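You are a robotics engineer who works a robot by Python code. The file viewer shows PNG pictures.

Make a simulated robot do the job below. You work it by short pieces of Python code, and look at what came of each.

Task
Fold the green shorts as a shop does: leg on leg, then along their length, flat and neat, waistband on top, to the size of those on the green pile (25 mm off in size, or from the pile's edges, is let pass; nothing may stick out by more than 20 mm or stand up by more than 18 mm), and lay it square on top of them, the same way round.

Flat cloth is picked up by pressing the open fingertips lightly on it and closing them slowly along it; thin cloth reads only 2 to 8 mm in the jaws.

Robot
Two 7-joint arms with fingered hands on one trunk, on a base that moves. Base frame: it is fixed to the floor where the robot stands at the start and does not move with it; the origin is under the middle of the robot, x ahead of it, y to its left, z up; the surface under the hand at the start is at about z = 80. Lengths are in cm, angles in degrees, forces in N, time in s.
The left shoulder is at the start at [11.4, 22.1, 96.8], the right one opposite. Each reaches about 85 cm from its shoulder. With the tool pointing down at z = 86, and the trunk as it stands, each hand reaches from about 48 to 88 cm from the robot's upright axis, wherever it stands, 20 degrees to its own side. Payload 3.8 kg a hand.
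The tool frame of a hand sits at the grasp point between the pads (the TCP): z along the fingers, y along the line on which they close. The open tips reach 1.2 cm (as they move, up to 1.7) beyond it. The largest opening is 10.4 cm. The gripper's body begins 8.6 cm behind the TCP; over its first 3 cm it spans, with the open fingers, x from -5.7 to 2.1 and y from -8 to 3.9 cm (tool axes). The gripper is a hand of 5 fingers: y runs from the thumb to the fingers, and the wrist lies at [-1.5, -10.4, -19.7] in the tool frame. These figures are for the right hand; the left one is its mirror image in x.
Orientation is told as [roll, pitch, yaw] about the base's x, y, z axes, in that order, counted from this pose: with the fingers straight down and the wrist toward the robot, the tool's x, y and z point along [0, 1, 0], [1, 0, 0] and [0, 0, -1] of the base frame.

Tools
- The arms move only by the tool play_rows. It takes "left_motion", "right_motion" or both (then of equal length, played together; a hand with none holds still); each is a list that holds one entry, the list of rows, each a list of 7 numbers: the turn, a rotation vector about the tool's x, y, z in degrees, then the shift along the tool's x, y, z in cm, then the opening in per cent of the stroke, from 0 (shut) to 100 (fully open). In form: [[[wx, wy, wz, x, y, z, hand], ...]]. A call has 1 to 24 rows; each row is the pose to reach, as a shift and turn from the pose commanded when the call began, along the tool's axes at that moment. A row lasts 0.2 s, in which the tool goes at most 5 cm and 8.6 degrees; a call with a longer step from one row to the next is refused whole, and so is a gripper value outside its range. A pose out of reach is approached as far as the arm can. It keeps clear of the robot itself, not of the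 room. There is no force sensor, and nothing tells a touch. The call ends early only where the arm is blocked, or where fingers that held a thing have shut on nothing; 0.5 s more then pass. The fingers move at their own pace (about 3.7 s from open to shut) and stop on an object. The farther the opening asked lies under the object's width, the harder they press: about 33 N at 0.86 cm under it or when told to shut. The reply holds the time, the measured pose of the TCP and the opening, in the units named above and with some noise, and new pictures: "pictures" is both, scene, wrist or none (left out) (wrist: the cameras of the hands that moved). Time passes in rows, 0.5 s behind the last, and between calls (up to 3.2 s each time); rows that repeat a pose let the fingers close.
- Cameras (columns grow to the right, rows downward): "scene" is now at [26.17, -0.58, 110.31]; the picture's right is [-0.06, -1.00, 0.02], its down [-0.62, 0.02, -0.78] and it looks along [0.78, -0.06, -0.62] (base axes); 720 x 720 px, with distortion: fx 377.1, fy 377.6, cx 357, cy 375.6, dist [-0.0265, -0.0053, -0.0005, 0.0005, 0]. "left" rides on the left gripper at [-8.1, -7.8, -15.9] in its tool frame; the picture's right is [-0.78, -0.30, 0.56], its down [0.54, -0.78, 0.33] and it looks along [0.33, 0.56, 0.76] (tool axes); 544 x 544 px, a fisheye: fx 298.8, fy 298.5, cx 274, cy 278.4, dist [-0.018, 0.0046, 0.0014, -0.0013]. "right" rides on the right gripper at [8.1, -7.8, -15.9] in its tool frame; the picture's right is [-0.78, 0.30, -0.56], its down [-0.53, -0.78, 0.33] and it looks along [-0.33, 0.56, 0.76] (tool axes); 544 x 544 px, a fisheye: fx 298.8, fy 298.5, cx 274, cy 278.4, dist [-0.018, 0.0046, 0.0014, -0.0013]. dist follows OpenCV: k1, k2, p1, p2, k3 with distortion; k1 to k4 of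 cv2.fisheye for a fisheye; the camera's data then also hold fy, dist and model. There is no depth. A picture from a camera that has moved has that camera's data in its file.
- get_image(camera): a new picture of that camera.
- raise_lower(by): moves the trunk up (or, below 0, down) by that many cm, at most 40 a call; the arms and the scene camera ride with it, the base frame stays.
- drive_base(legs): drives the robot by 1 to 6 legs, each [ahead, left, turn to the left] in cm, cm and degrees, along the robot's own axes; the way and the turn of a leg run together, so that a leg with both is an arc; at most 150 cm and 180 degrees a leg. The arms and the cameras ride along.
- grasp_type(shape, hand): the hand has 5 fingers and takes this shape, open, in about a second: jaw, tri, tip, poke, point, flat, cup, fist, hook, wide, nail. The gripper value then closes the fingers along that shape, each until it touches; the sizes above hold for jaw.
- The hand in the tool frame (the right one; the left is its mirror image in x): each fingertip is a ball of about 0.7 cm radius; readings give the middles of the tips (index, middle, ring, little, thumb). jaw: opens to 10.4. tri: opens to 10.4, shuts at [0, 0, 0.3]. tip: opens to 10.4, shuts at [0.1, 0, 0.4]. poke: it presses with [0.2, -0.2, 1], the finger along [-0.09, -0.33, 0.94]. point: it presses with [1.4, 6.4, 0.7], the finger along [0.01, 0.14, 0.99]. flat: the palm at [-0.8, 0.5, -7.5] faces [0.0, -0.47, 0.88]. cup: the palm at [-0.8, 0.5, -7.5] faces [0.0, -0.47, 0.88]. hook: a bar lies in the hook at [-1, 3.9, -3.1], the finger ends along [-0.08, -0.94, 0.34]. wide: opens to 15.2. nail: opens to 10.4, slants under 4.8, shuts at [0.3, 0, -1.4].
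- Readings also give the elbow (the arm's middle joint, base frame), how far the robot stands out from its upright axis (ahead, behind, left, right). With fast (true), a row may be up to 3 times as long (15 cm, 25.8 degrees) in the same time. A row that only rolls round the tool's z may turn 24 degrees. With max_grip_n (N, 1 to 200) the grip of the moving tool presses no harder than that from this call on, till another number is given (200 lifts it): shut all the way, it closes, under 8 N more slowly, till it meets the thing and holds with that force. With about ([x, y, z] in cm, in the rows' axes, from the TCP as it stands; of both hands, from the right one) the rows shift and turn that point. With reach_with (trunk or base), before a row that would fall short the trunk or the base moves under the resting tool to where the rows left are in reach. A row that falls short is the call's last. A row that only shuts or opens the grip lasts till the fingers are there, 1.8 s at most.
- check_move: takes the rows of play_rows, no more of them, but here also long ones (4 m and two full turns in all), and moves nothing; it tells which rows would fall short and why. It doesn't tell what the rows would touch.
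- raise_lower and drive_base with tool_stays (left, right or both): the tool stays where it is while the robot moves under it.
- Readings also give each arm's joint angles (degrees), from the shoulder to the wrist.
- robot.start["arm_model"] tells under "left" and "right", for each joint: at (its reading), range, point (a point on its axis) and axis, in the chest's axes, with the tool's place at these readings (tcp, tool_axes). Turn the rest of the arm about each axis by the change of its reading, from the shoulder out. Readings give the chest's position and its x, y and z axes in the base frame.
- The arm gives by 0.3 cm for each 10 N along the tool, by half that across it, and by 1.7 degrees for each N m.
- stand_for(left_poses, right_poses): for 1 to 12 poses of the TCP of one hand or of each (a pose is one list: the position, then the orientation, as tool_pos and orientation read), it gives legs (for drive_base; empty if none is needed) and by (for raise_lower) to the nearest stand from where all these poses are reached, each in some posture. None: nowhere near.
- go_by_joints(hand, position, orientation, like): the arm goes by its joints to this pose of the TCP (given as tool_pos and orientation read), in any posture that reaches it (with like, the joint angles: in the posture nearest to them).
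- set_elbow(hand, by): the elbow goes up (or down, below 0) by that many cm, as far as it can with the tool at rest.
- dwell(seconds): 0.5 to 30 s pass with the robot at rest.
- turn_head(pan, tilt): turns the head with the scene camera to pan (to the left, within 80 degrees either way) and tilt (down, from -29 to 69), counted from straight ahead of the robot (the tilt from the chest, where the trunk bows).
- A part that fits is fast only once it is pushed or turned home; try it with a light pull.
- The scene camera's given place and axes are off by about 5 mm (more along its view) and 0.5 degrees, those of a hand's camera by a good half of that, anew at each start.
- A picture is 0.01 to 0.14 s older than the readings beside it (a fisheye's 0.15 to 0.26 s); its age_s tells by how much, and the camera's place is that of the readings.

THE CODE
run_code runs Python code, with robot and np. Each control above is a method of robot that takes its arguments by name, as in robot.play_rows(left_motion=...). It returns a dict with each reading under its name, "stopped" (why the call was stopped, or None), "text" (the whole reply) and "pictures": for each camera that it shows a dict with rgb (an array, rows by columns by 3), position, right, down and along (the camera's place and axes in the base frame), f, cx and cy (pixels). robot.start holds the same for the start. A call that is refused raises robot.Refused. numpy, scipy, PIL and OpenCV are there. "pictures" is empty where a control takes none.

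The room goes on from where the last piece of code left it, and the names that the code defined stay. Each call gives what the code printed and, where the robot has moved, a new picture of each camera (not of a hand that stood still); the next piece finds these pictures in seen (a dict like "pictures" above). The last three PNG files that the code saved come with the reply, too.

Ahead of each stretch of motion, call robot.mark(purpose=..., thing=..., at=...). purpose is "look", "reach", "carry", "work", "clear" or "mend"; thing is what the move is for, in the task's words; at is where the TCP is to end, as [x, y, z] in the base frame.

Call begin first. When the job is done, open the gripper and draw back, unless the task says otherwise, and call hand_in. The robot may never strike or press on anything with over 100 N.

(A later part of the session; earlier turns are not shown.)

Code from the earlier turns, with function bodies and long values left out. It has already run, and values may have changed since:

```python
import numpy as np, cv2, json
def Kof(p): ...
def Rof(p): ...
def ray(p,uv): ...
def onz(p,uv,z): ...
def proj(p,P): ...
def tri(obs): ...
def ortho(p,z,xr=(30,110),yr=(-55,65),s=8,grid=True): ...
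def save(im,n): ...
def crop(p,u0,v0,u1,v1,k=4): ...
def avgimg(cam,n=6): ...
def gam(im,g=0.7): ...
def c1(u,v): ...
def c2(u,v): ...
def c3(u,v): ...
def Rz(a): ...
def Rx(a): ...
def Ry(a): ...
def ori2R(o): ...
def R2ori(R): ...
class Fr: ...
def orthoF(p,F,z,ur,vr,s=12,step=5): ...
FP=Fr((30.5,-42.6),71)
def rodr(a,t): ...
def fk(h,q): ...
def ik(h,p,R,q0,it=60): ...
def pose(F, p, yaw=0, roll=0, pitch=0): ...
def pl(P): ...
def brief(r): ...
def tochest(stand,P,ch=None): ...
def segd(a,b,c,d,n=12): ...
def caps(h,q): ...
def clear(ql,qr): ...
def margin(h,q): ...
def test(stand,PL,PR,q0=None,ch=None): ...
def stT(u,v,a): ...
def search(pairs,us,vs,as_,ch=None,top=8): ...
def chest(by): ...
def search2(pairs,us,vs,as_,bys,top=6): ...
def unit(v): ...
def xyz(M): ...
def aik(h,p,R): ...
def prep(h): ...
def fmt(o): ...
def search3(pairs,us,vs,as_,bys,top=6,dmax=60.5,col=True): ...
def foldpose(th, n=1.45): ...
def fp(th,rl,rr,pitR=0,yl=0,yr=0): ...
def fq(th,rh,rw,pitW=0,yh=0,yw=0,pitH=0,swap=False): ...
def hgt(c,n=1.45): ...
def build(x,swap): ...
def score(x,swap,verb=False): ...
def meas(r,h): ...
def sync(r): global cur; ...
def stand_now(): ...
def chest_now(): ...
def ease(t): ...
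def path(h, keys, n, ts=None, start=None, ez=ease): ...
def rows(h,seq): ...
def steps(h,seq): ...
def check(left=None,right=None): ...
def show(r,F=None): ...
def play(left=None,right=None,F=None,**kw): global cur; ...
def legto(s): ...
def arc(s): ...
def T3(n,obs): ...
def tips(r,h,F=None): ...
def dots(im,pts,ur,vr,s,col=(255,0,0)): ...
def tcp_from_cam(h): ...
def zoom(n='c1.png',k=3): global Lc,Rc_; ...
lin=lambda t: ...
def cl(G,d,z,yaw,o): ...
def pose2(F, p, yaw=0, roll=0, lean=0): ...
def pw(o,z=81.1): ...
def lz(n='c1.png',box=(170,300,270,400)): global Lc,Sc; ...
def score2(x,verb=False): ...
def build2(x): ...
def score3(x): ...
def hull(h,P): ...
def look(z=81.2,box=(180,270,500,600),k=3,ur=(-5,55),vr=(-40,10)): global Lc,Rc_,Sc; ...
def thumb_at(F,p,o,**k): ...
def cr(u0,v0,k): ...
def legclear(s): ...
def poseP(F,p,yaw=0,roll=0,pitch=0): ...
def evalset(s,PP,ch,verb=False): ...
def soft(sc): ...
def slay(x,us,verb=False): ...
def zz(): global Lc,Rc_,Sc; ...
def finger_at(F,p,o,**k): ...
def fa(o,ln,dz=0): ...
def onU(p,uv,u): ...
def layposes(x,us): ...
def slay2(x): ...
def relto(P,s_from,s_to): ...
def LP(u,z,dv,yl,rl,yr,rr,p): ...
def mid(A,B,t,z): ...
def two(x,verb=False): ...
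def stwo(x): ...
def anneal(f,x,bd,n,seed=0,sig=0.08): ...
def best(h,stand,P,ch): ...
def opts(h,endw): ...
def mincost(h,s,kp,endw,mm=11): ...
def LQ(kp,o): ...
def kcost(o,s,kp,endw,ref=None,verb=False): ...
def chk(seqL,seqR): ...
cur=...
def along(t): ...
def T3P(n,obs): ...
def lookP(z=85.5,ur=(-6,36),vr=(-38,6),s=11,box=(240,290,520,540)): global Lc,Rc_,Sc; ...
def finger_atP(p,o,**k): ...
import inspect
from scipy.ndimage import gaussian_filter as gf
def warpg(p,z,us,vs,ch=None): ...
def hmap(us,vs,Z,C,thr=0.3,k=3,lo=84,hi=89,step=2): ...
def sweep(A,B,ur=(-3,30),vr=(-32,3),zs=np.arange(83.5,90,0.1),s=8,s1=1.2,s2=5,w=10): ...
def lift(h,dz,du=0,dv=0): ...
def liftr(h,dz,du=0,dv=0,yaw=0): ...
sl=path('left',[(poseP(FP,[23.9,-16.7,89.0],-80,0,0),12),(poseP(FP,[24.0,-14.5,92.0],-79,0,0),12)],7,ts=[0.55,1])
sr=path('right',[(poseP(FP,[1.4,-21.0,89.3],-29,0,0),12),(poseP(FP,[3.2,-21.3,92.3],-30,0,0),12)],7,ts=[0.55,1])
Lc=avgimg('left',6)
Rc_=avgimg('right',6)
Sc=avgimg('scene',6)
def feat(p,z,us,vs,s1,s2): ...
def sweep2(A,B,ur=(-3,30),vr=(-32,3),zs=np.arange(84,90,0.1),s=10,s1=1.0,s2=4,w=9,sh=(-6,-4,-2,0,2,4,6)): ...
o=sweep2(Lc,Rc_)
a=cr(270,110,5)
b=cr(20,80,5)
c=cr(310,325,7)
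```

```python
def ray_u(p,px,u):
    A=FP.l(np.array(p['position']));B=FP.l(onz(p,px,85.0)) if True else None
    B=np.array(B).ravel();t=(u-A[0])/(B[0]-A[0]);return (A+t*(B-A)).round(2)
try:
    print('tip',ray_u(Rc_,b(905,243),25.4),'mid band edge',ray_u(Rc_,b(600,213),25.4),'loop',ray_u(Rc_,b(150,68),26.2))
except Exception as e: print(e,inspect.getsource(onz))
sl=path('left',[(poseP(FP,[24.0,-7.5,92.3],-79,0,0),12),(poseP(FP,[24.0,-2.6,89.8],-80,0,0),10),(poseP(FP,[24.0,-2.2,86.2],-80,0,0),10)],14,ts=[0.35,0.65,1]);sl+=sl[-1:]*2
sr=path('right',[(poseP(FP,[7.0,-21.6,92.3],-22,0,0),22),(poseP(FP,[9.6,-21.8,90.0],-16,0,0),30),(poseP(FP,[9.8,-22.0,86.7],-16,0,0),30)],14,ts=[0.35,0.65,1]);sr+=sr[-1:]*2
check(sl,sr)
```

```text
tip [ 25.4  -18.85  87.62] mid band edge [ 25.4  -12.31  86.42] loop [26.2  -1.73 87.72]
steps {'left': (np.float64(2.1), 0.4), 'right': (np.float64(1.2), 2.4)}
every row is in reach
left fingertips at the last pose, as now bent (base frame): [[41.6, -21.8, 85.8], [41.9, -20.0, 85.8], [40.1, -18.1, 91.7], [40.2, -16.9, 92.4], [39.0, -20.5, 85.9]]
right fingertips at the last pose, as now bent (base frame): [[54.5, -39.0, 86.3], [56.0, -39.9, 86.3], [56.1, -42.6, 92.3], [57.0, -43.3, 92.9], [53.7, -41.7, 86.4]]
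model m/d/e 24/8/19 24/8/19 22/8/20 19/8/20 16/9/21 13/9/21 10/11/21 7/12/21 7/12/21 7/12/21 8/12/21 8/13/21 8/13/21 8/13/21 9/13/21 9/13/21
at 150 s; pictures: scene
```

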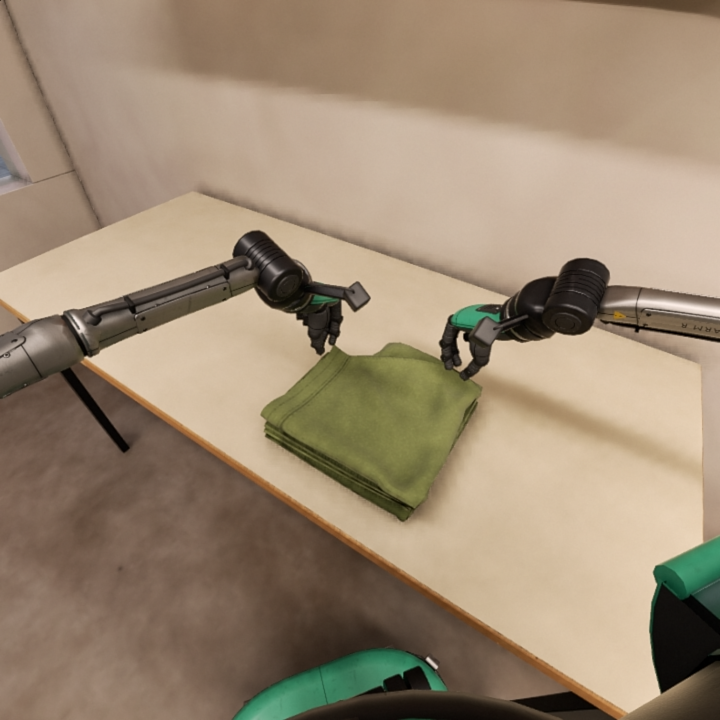

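```python
robot.mark(purpose='work',thing='press the green shorts flat',at=list(map(float,sr[-1][0])))
r=play(sl,sr,F=FP,pictures='none')
print(tips(cur,'left',FP));print(tips(cur,'right',FP))
lookP()
save(np.hstack([gam(Lc['rgb'],0.7),gam(Rc_['rgb'],0.7)]),'c3.png')
```

```text
t 153.5 stopped None base [-4.27, -43.2, 31.4] chest [-4.85, -43.41, 121.21]
left F [23.93 -2.21 86.48] err [-0.07 -0.01  0.28] rot err [-0.1  0.2  0.1] w 0.96 q [78.6, 27.7, -95.3, 96.0, 50.7, -48.4, 41.2]
right F [  9.79 -21.99  86.95] err [-0.01  0.01  0.25] rot err [-0.  -0.1  0.2] w 3.22 q [100.7, 68.4, -121.1, 102.9, -107.2, 28.8, -159.4]
["left joints allow a turn about the tool's z of: [100.0, -140.0]", "right joints allow a turn about the tool's z of: [350.0, 0.0]"]
[[23.28 -3.52 86.08]
 [25.   -3.31 86.11]
 [26.29 -1.06 92.08]
 [27.39 -0.79 92.71]
 [23.63 -0.88 86.21]]
[[ 12.29 -21.75  86.57]
 [ 11.6  -23.48  86.69]
 [  8.41 -24.24  92.58]
 [  8.08 -25.36  93.15]
 [  7.54 -21.32  86.7 ]]
at 154 s; pictures: scene, right, left, c1.png, c2.png, c3.png
```

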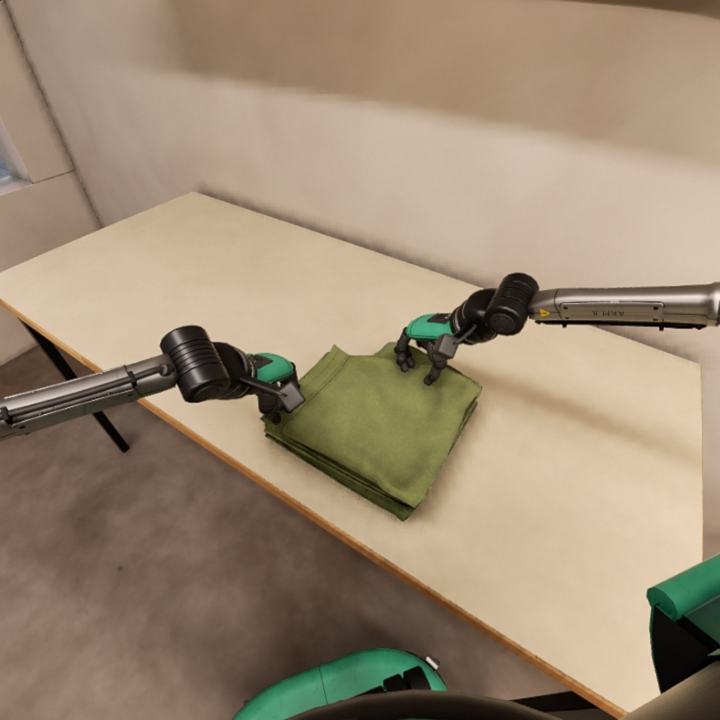

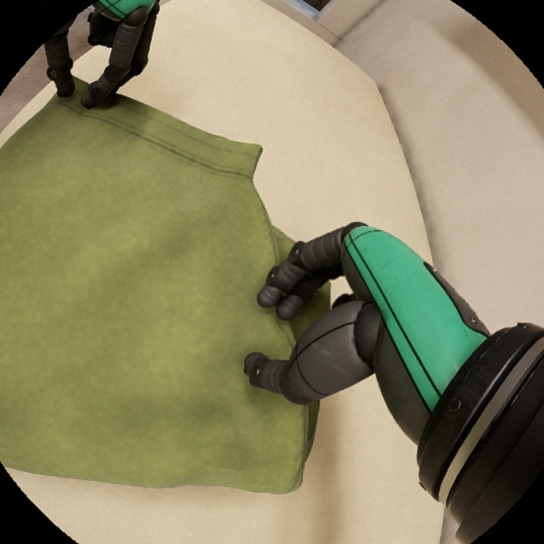

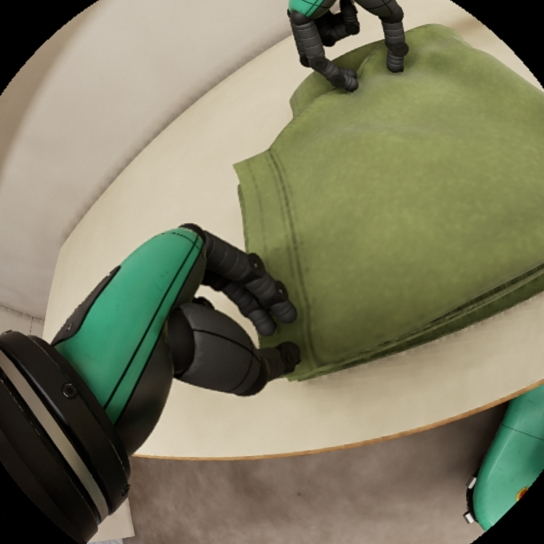

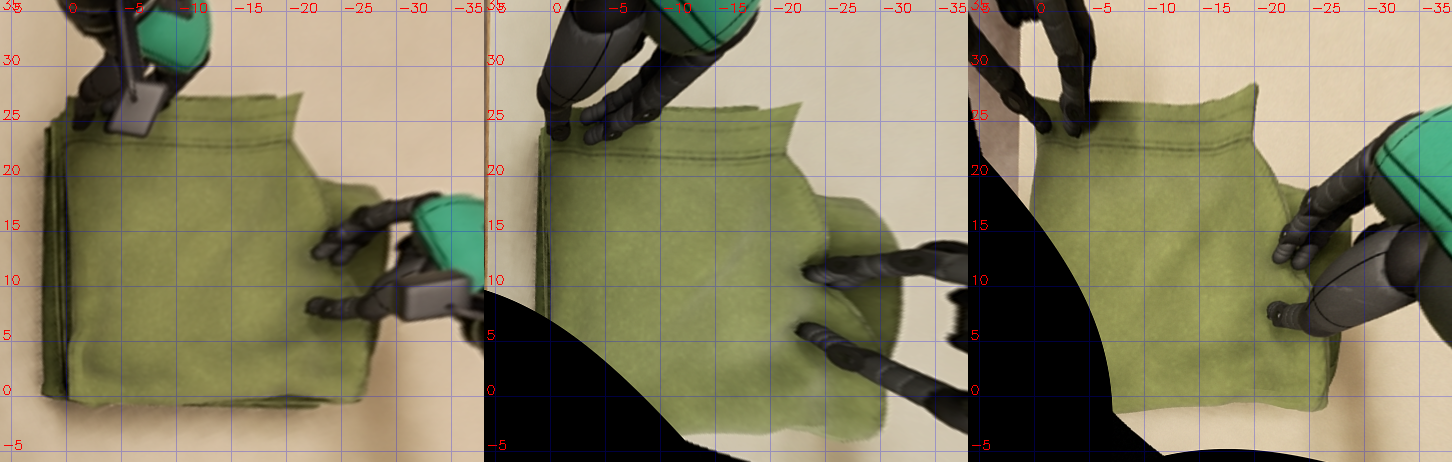

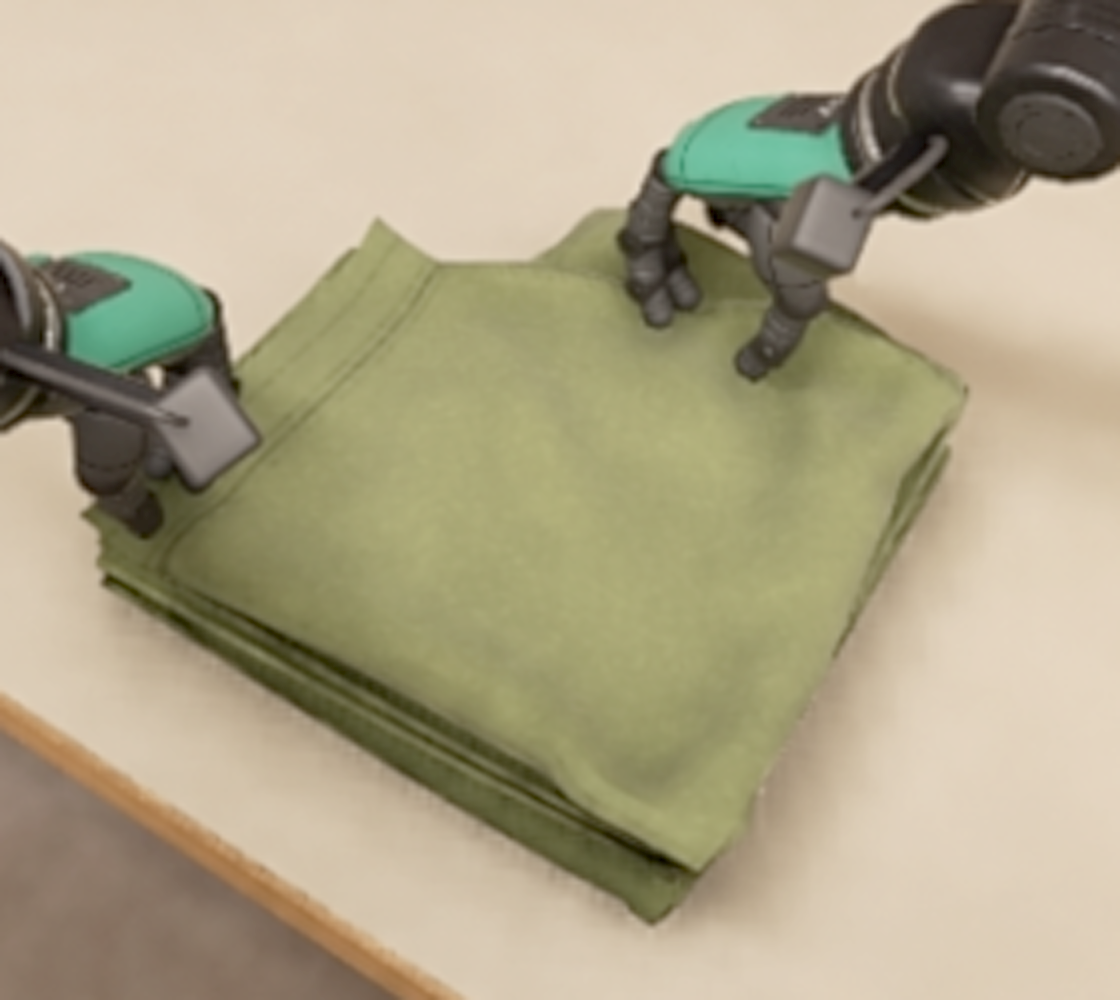

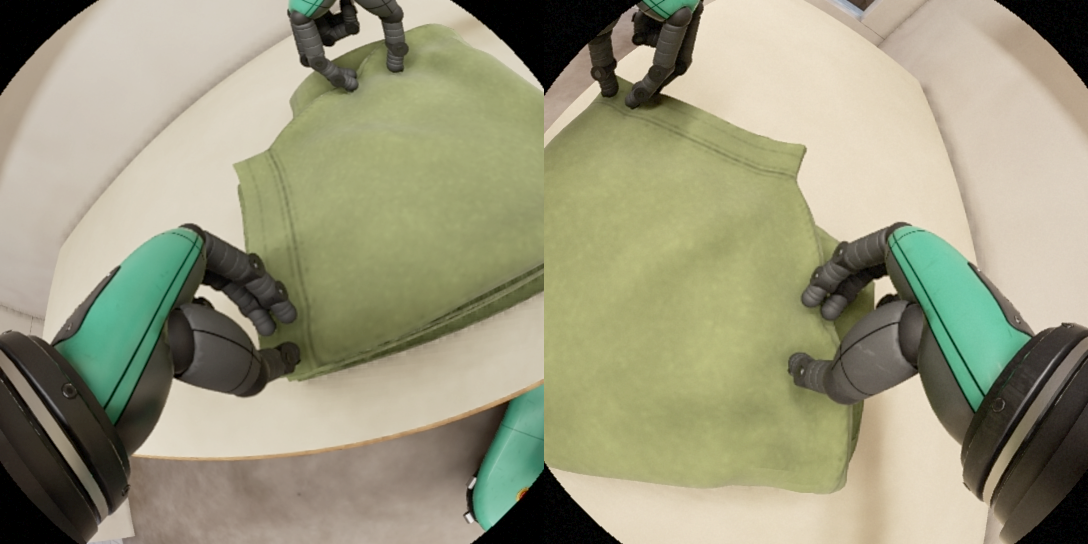

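```python
pl=poseP(FP,[24.0,-2.2,85.9],-80,0,0);pr=poseP(FP,[9.8,-22.0,86.3],-16,0,0)
sl=path('left',[(pl,10)],2,ez=lin);sl+=sl[-1:]*3
sr=path('right',[(pr,30)],2,ez=lin);sr+=sr[-1:]*3
sl+=path('left',[(poseP(FP,[24.0,-2.4,89.3],-80,0,0),10),(poseP(FP,[23.8,-7,92.3],-80,0,0),12),(poseP(FP,[23.5,-12.5,92.5],-80,0,0),15)],11,ts=[0.35,0.68,1],start=(pl,10))
sr+=path('right',[(poseP(FP,[9.6,-22.0,89.6],-19,0,0),30),(poseP(FP,[6.5,-21.8,92.6],-25,0,0),25),(poseP(FP,[2.5,-21.0,93.0],-30,0,0),15)],11,ts=[0.35,0.68,1],start=(pr,30))
check(sl,sr)
if all('short' not in l for l in chk(sl,sr)):
    r=play(sl,sr,F=FP,pictures='none')
    lookP()
    o=sweep2(Lc,Rc_);save(hmap(*o,thr=0.35,k=3),'c3.png')
```

```text
steps {'left': (np.float64(2.3), 0.0), 'right': (np.float64(1.8), 2.3)}
every row is in reach
left fingertips at the last pose, as now bent (base frame): [[50.5, -25.4, 92.2], [50.8, -23.7, 92.3], [49.6, -21.9, 98.7], [49.8, -20.9, 99.3], [49.3, -24.5, 92.4]]
right fingertips at the last pose, as now bent (base frame): [[52.0, -45.3, 92.7], [53.0, -46.6, 92.7], [52.2, -49.5, 98.9], [52.9, -50.4, 99.5], [49.9, -48.2, 92.8]]
model m/d/e 9/13/22 9/13/21 9/13/21 9/13/21 9/13/21 9/13/21 10/12/21 11/12/21 13/12/21 15/11/21 17/10/21 20/9/21 22/9/20 24/8/20 23/8/19 22/8/19
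t 159.4 stopped None base [-4.27, -43.2, 31.4] chest [-4.77, -43.44, 121.33]
left F [ 23.44 -12.49  92.59] err [-0.06  0.01  0.09] rot err [-0.1  0.1  0.1] w 1.66 q [84.3, 9.0, -90.8, 72.8, 62.8, -51.5, 31.2]
right F [  2.4  -21.    93.01] err [-0.1  -0.    0.01] rot err [-0.2 -0.1 -0. ] w 1.48 q [106.1, 88.1, -116.6, 121.9, -119.1, 44.6, -144.1]
["left joints allow a turn about the tool's z of: [60.0, -80.0]", "right joints allow a turn about the tool's z of: [330.0, -10.0]"]
shift scores [0.142 0.188 0.21  0.211 0.165 0.159 0.147]
at 159 s; pictures: scene, right, left, c1.png, c2.png, c3.png
```

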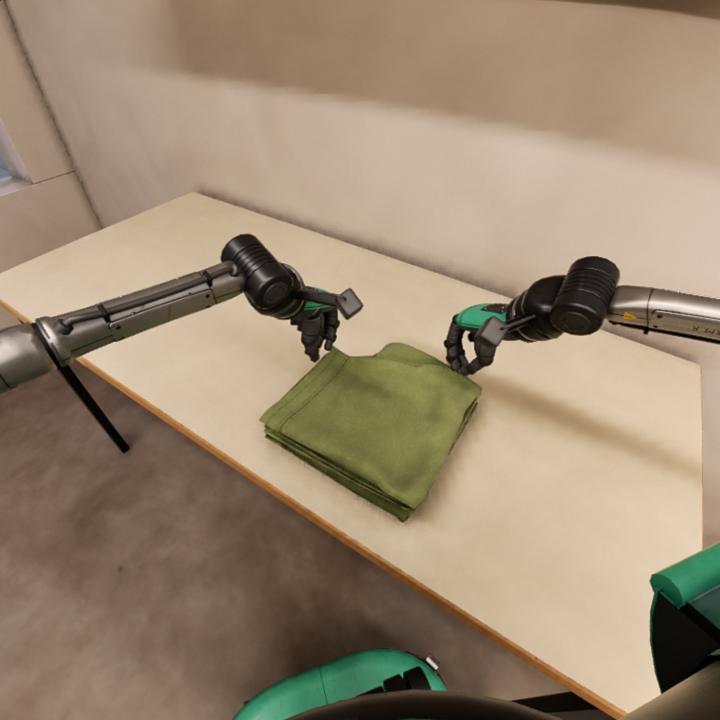

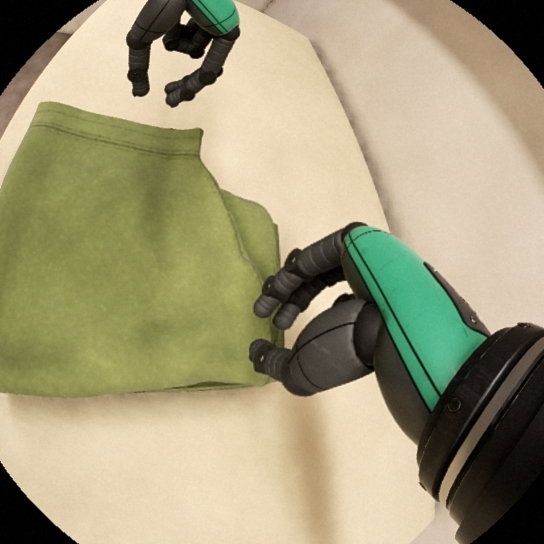

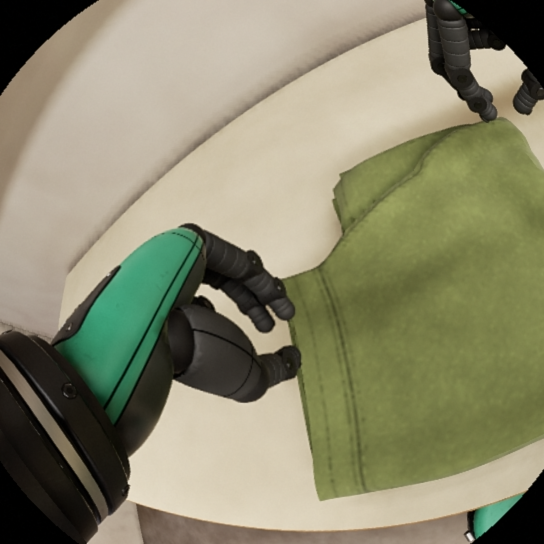

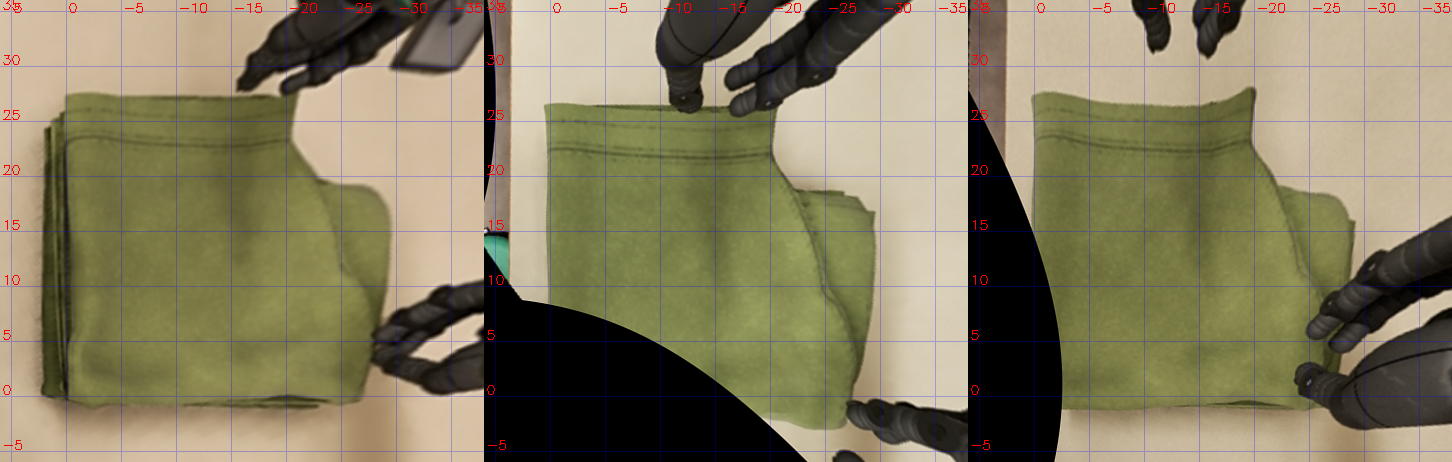

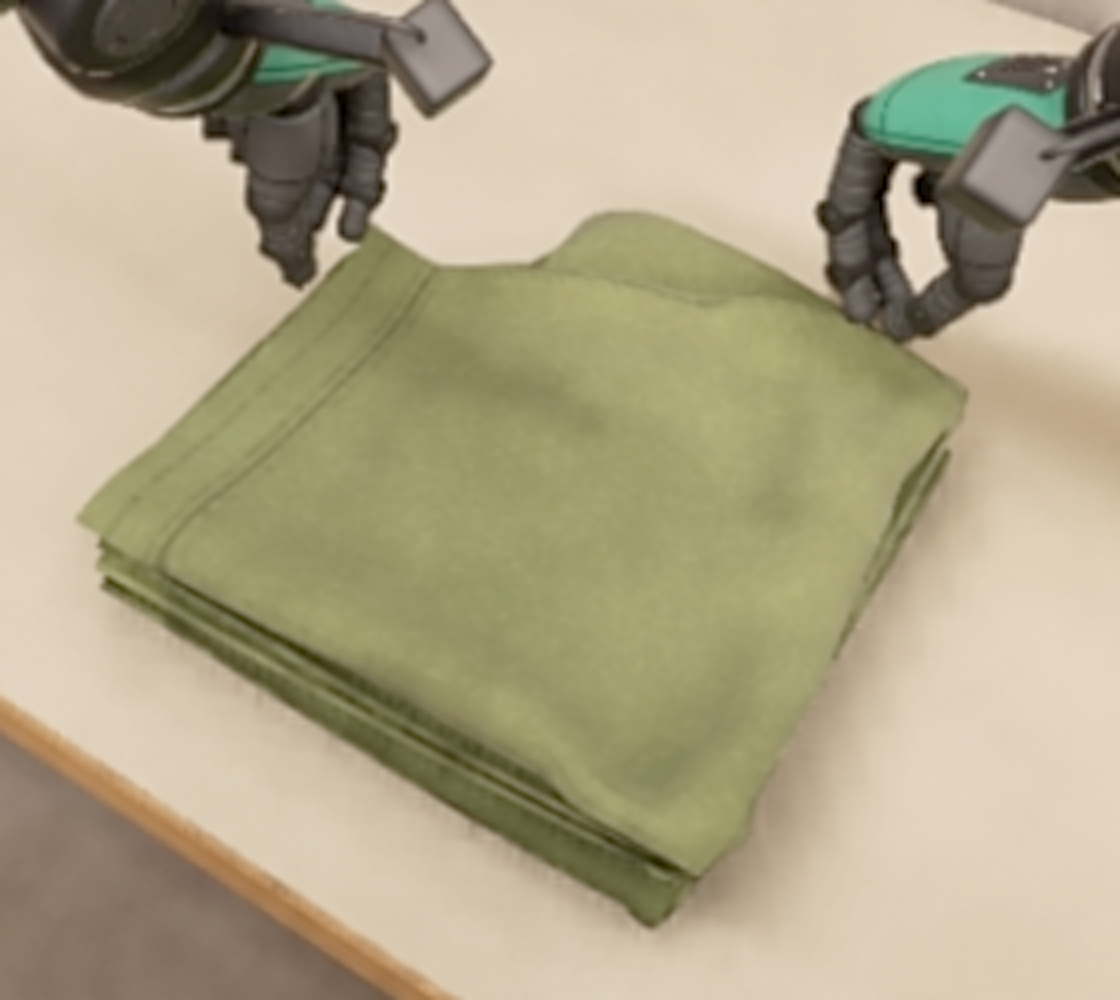

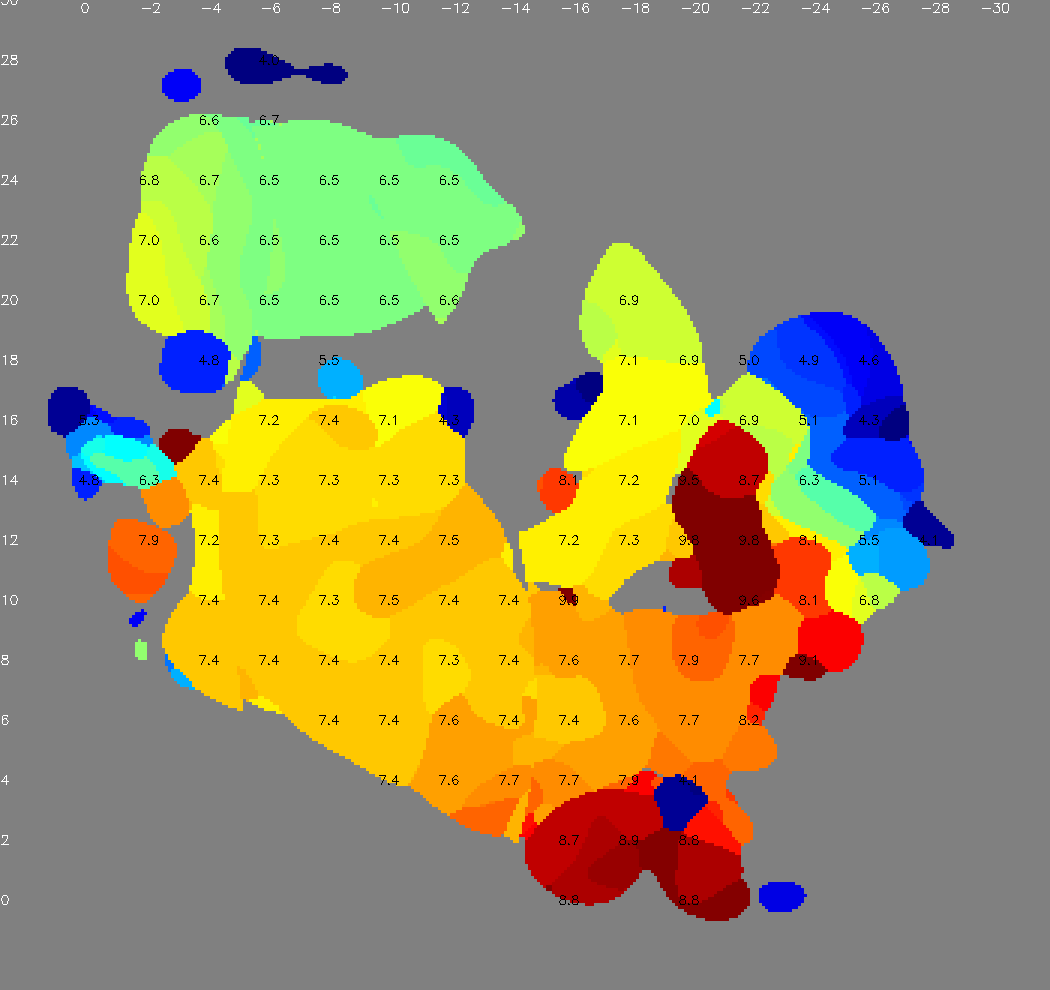

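```python
Lc=avgimg('left',8);Rc_=avgimg('right',8);Sc=avgimg('scene',12)
o=sweep2(Sc,Rc_,zs=np.arange(83.5,90,0.1),s1=1.6,s2=5,w=10,sh=(-9,-6,-3,0,3,6,9));save(hmap(*o,thr=0.35,k=3,lo=83.5,hi=88.5),'c1.png')
save(gam(crop(Sc,350,420,490,530,9),0.65),'c2.png')
save(gam(crop(Rc_,0,300,290,420,5),0.65),'c3.png')
```

```text
shift scores [0. 0. 0. 0. 0. 0. 0.]
at 159 s; pictures: c1.png, c2.png, c3.png
```

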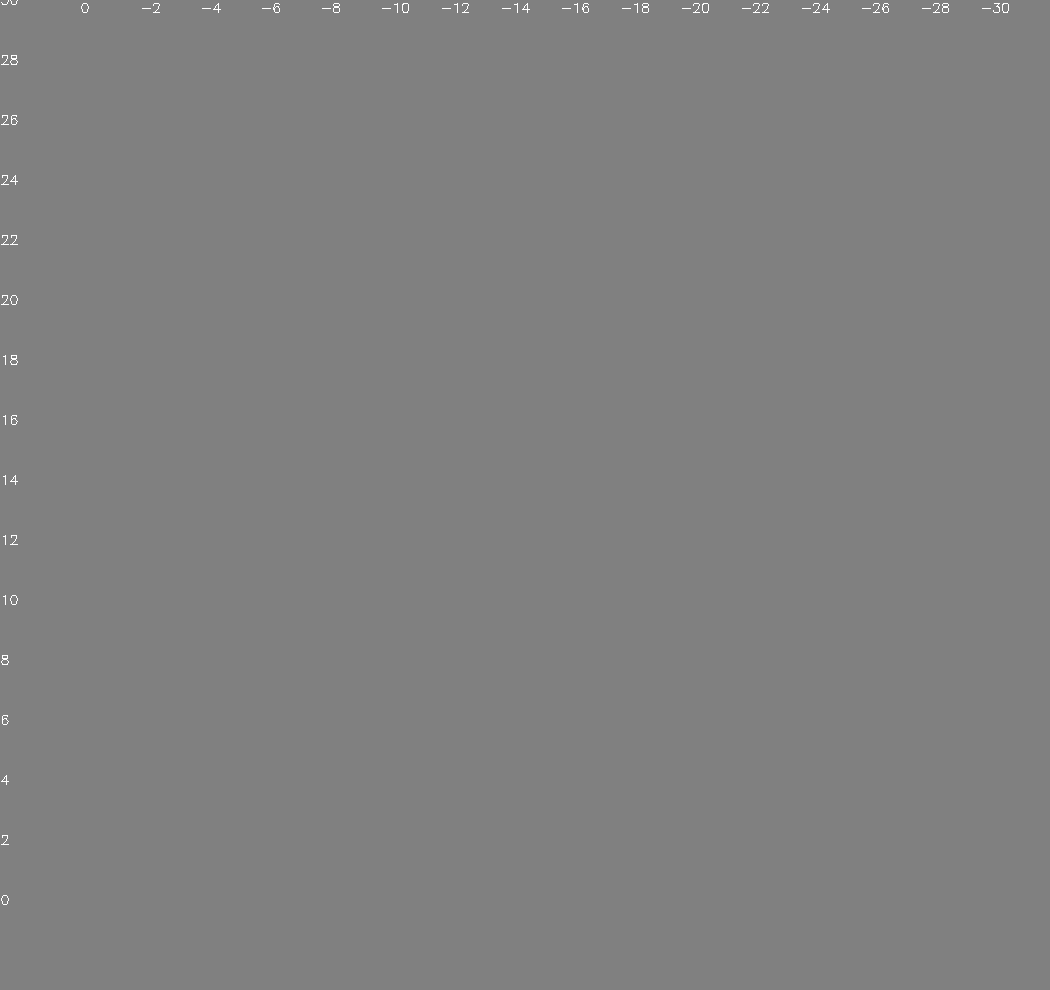

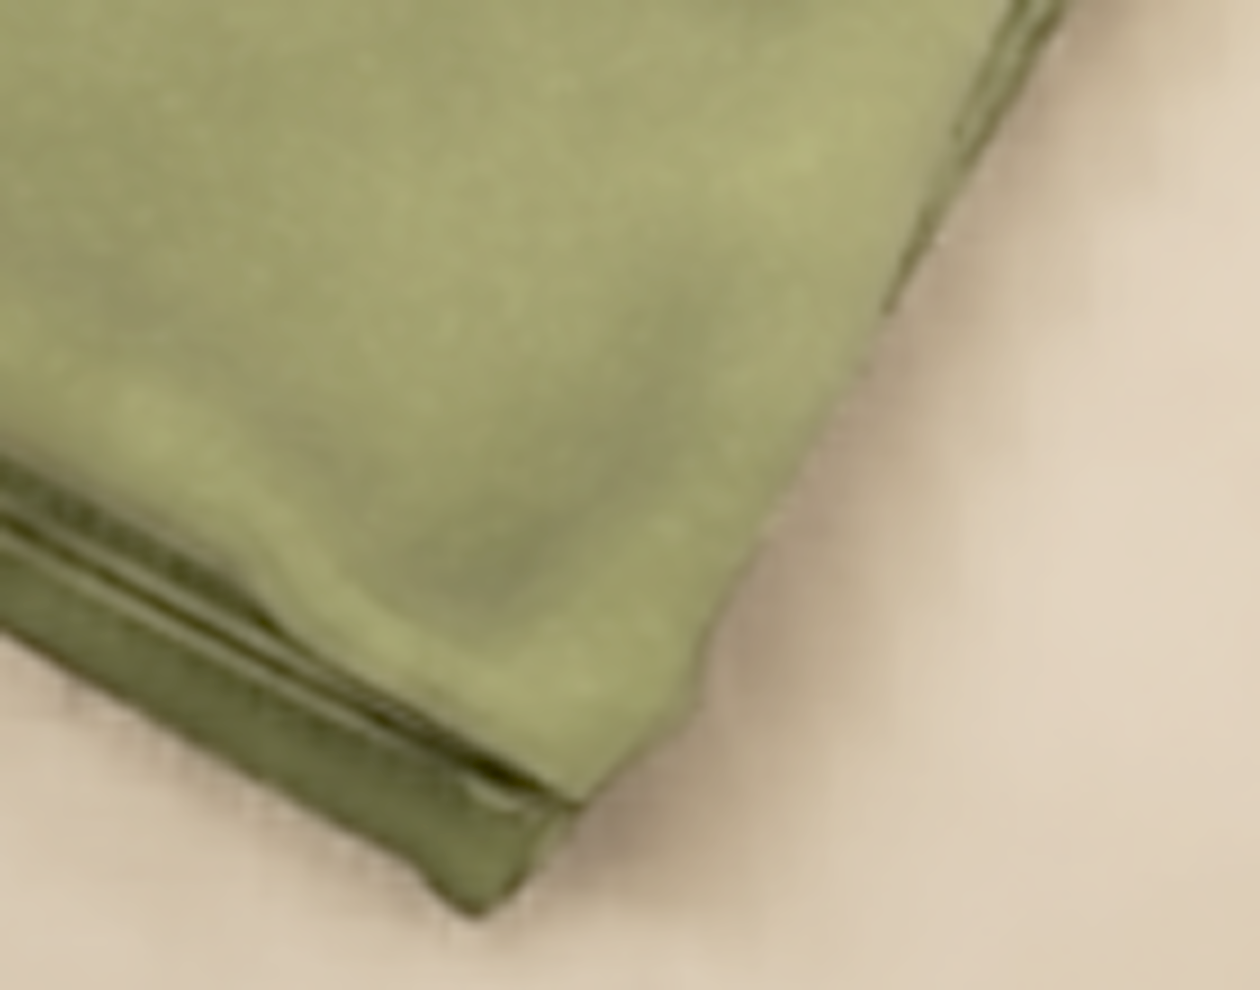

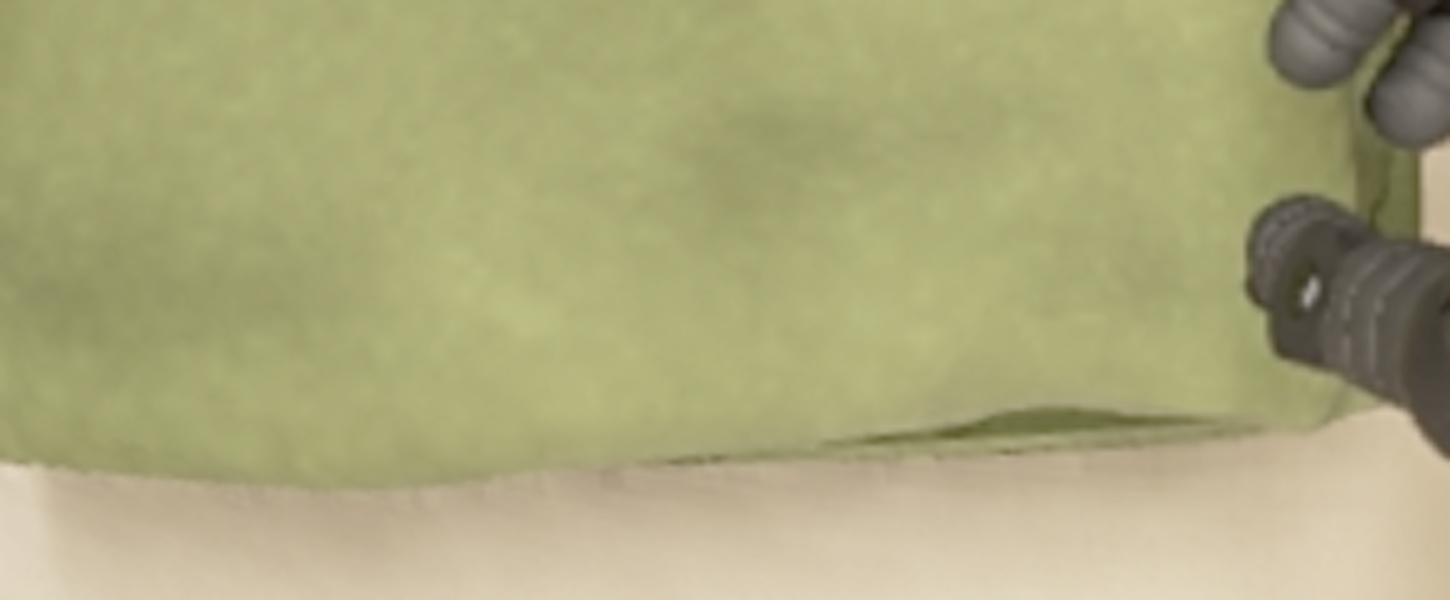

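```python
def feat(p,z,us,vs,s1,s2):
    im=np.clip(warpg(p,z,us,vs),0,255);g=np.log(im.sum(2)+30);ib=cv2.GaussianBlur(im,(0,0),1.5)
    green=((ib[...,1]-ib[...,2])/(ib.sum(2)+20)>0.11)&(ib[...,1]>0.93*ib[...,0])
    m=cv2.erode(green.astype(np.uint8),np.ones((5,5),np.uint8)).astype(np.float32)
    lo=gf(g*m,s2)/(gf(m,s2)+1e-4);hi=gf(g*m,s1)/(gf(m,s1)+1e-4)
    h=(hi-lo)*m;h=h/np.sqrt(gf(h*h,s2)/(gf(m,s2)+1e-3)+2e-6)
    return h.astype(np.float32),m
o=sweep2(Sc,Rc_,zs=np.arange(83.5,90,0.1),s1=1.4,s2=4,w=10,sh=(-9,-6,-3,0,3,6,9));save(hmap(*o,thr=0.35,k=3,lo=83.5,hi=88.5),'c1.png')
o=sweep2(Sc,Lc,zs=np.arange(83.5,90,0.1),s1=1.4,s2=4,w=10,sh=(-9,-6,-3,0,3,6,9));save(hmap(*o,thr=0.35,k=3,lo=83.5,hi=88.5),'c2.png')
o=sweep2(Lc,Rc_,sh=(-4,-3,-2,-1,0,1,2));save(hmap(*o,thr=0.35,k=3),'c3.png')
```

```text
shift scores [0.19  0.216 0.235 0.256 0.365 0.373 0.282]
shift scores [0.184 0.184 0.17  0.192 0.246 0.372 0.312]
shift scores [0.264 0.299 0.317 0.317 0.3   0.274 0.247]
at 159 s; pictures: c1.png, c2.png, c3.png
```

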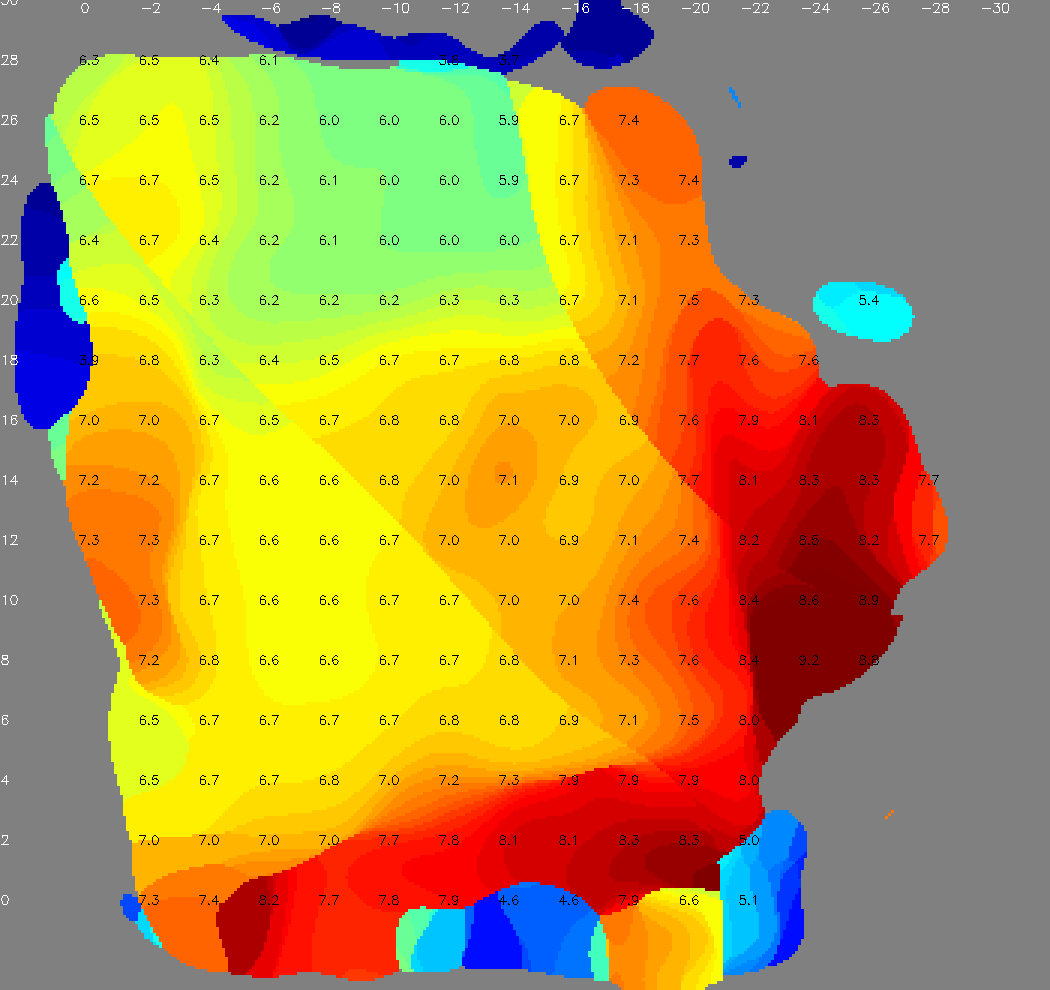

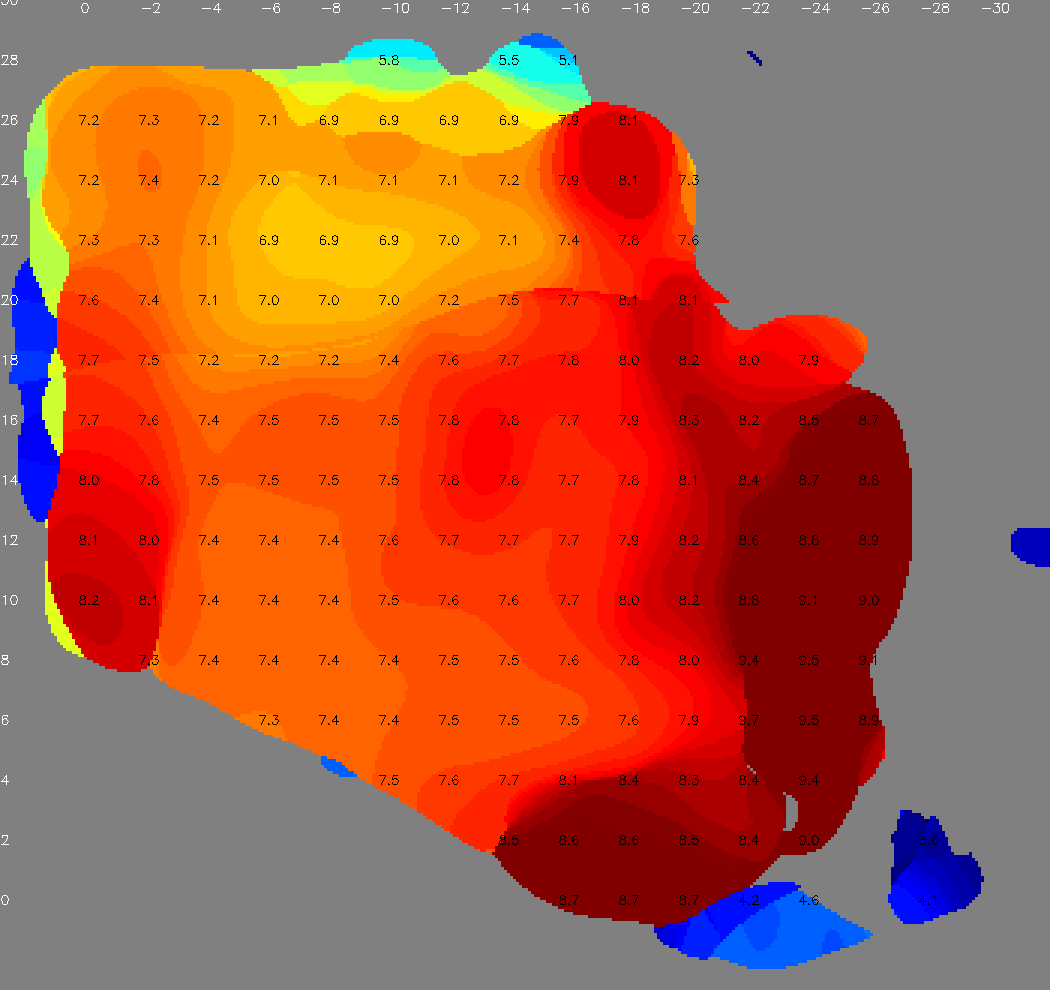

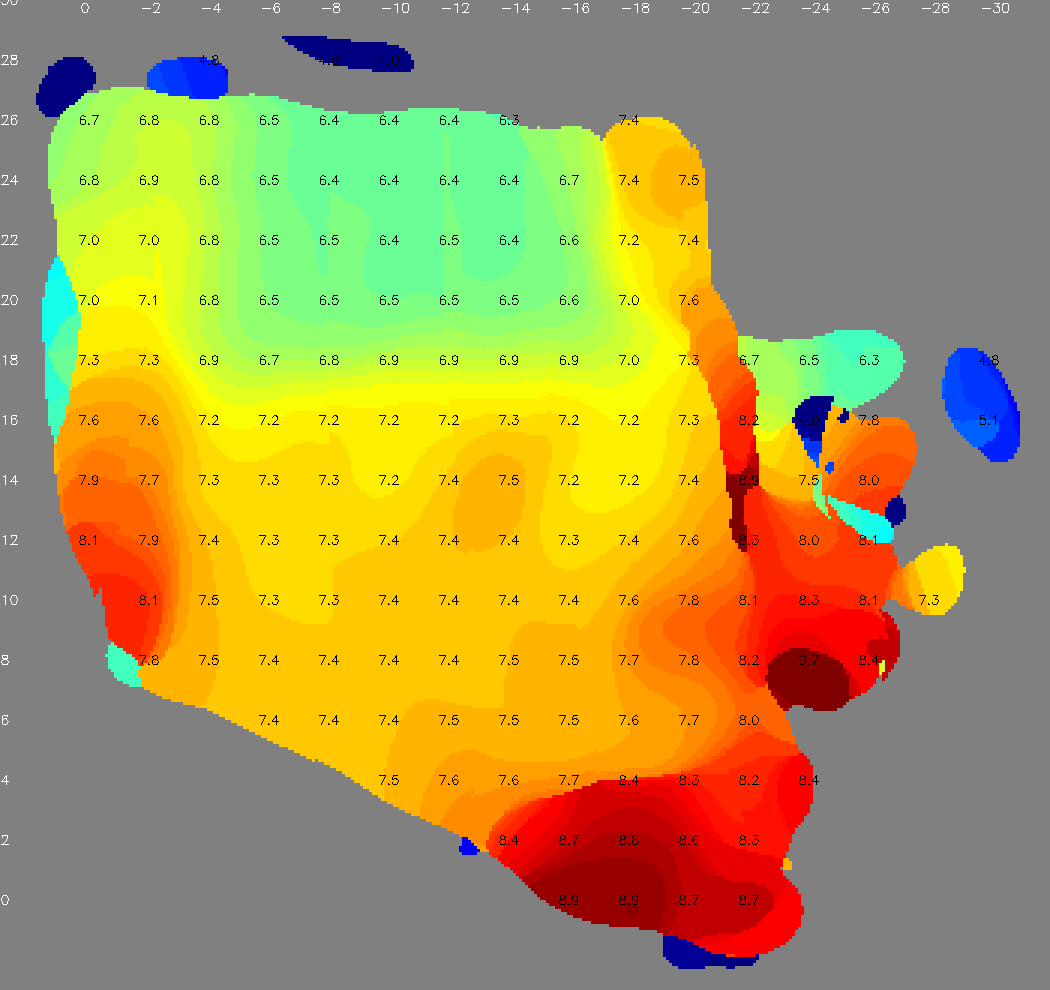

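```python
def enh(im,k=2.5):
    g=im.astype(np.float32);m=cv2.GaussianBlur(g,(0,0),25);return np.clip(m*1.25+(g-m)*k,0,255).astype(np.uint8)
save(enh(crop(Lc,320,100,544,260,6),1.8),'c1.png')
save(enh(crop(Rc_,180,170,300,400,5),1.8),'c2.png')
save(enh(crop(Sc,360,330,490,410,10),1.8),'c3.png')
```

```text
at 159 s; pictures: c1.png, c2.png, c3.png
```

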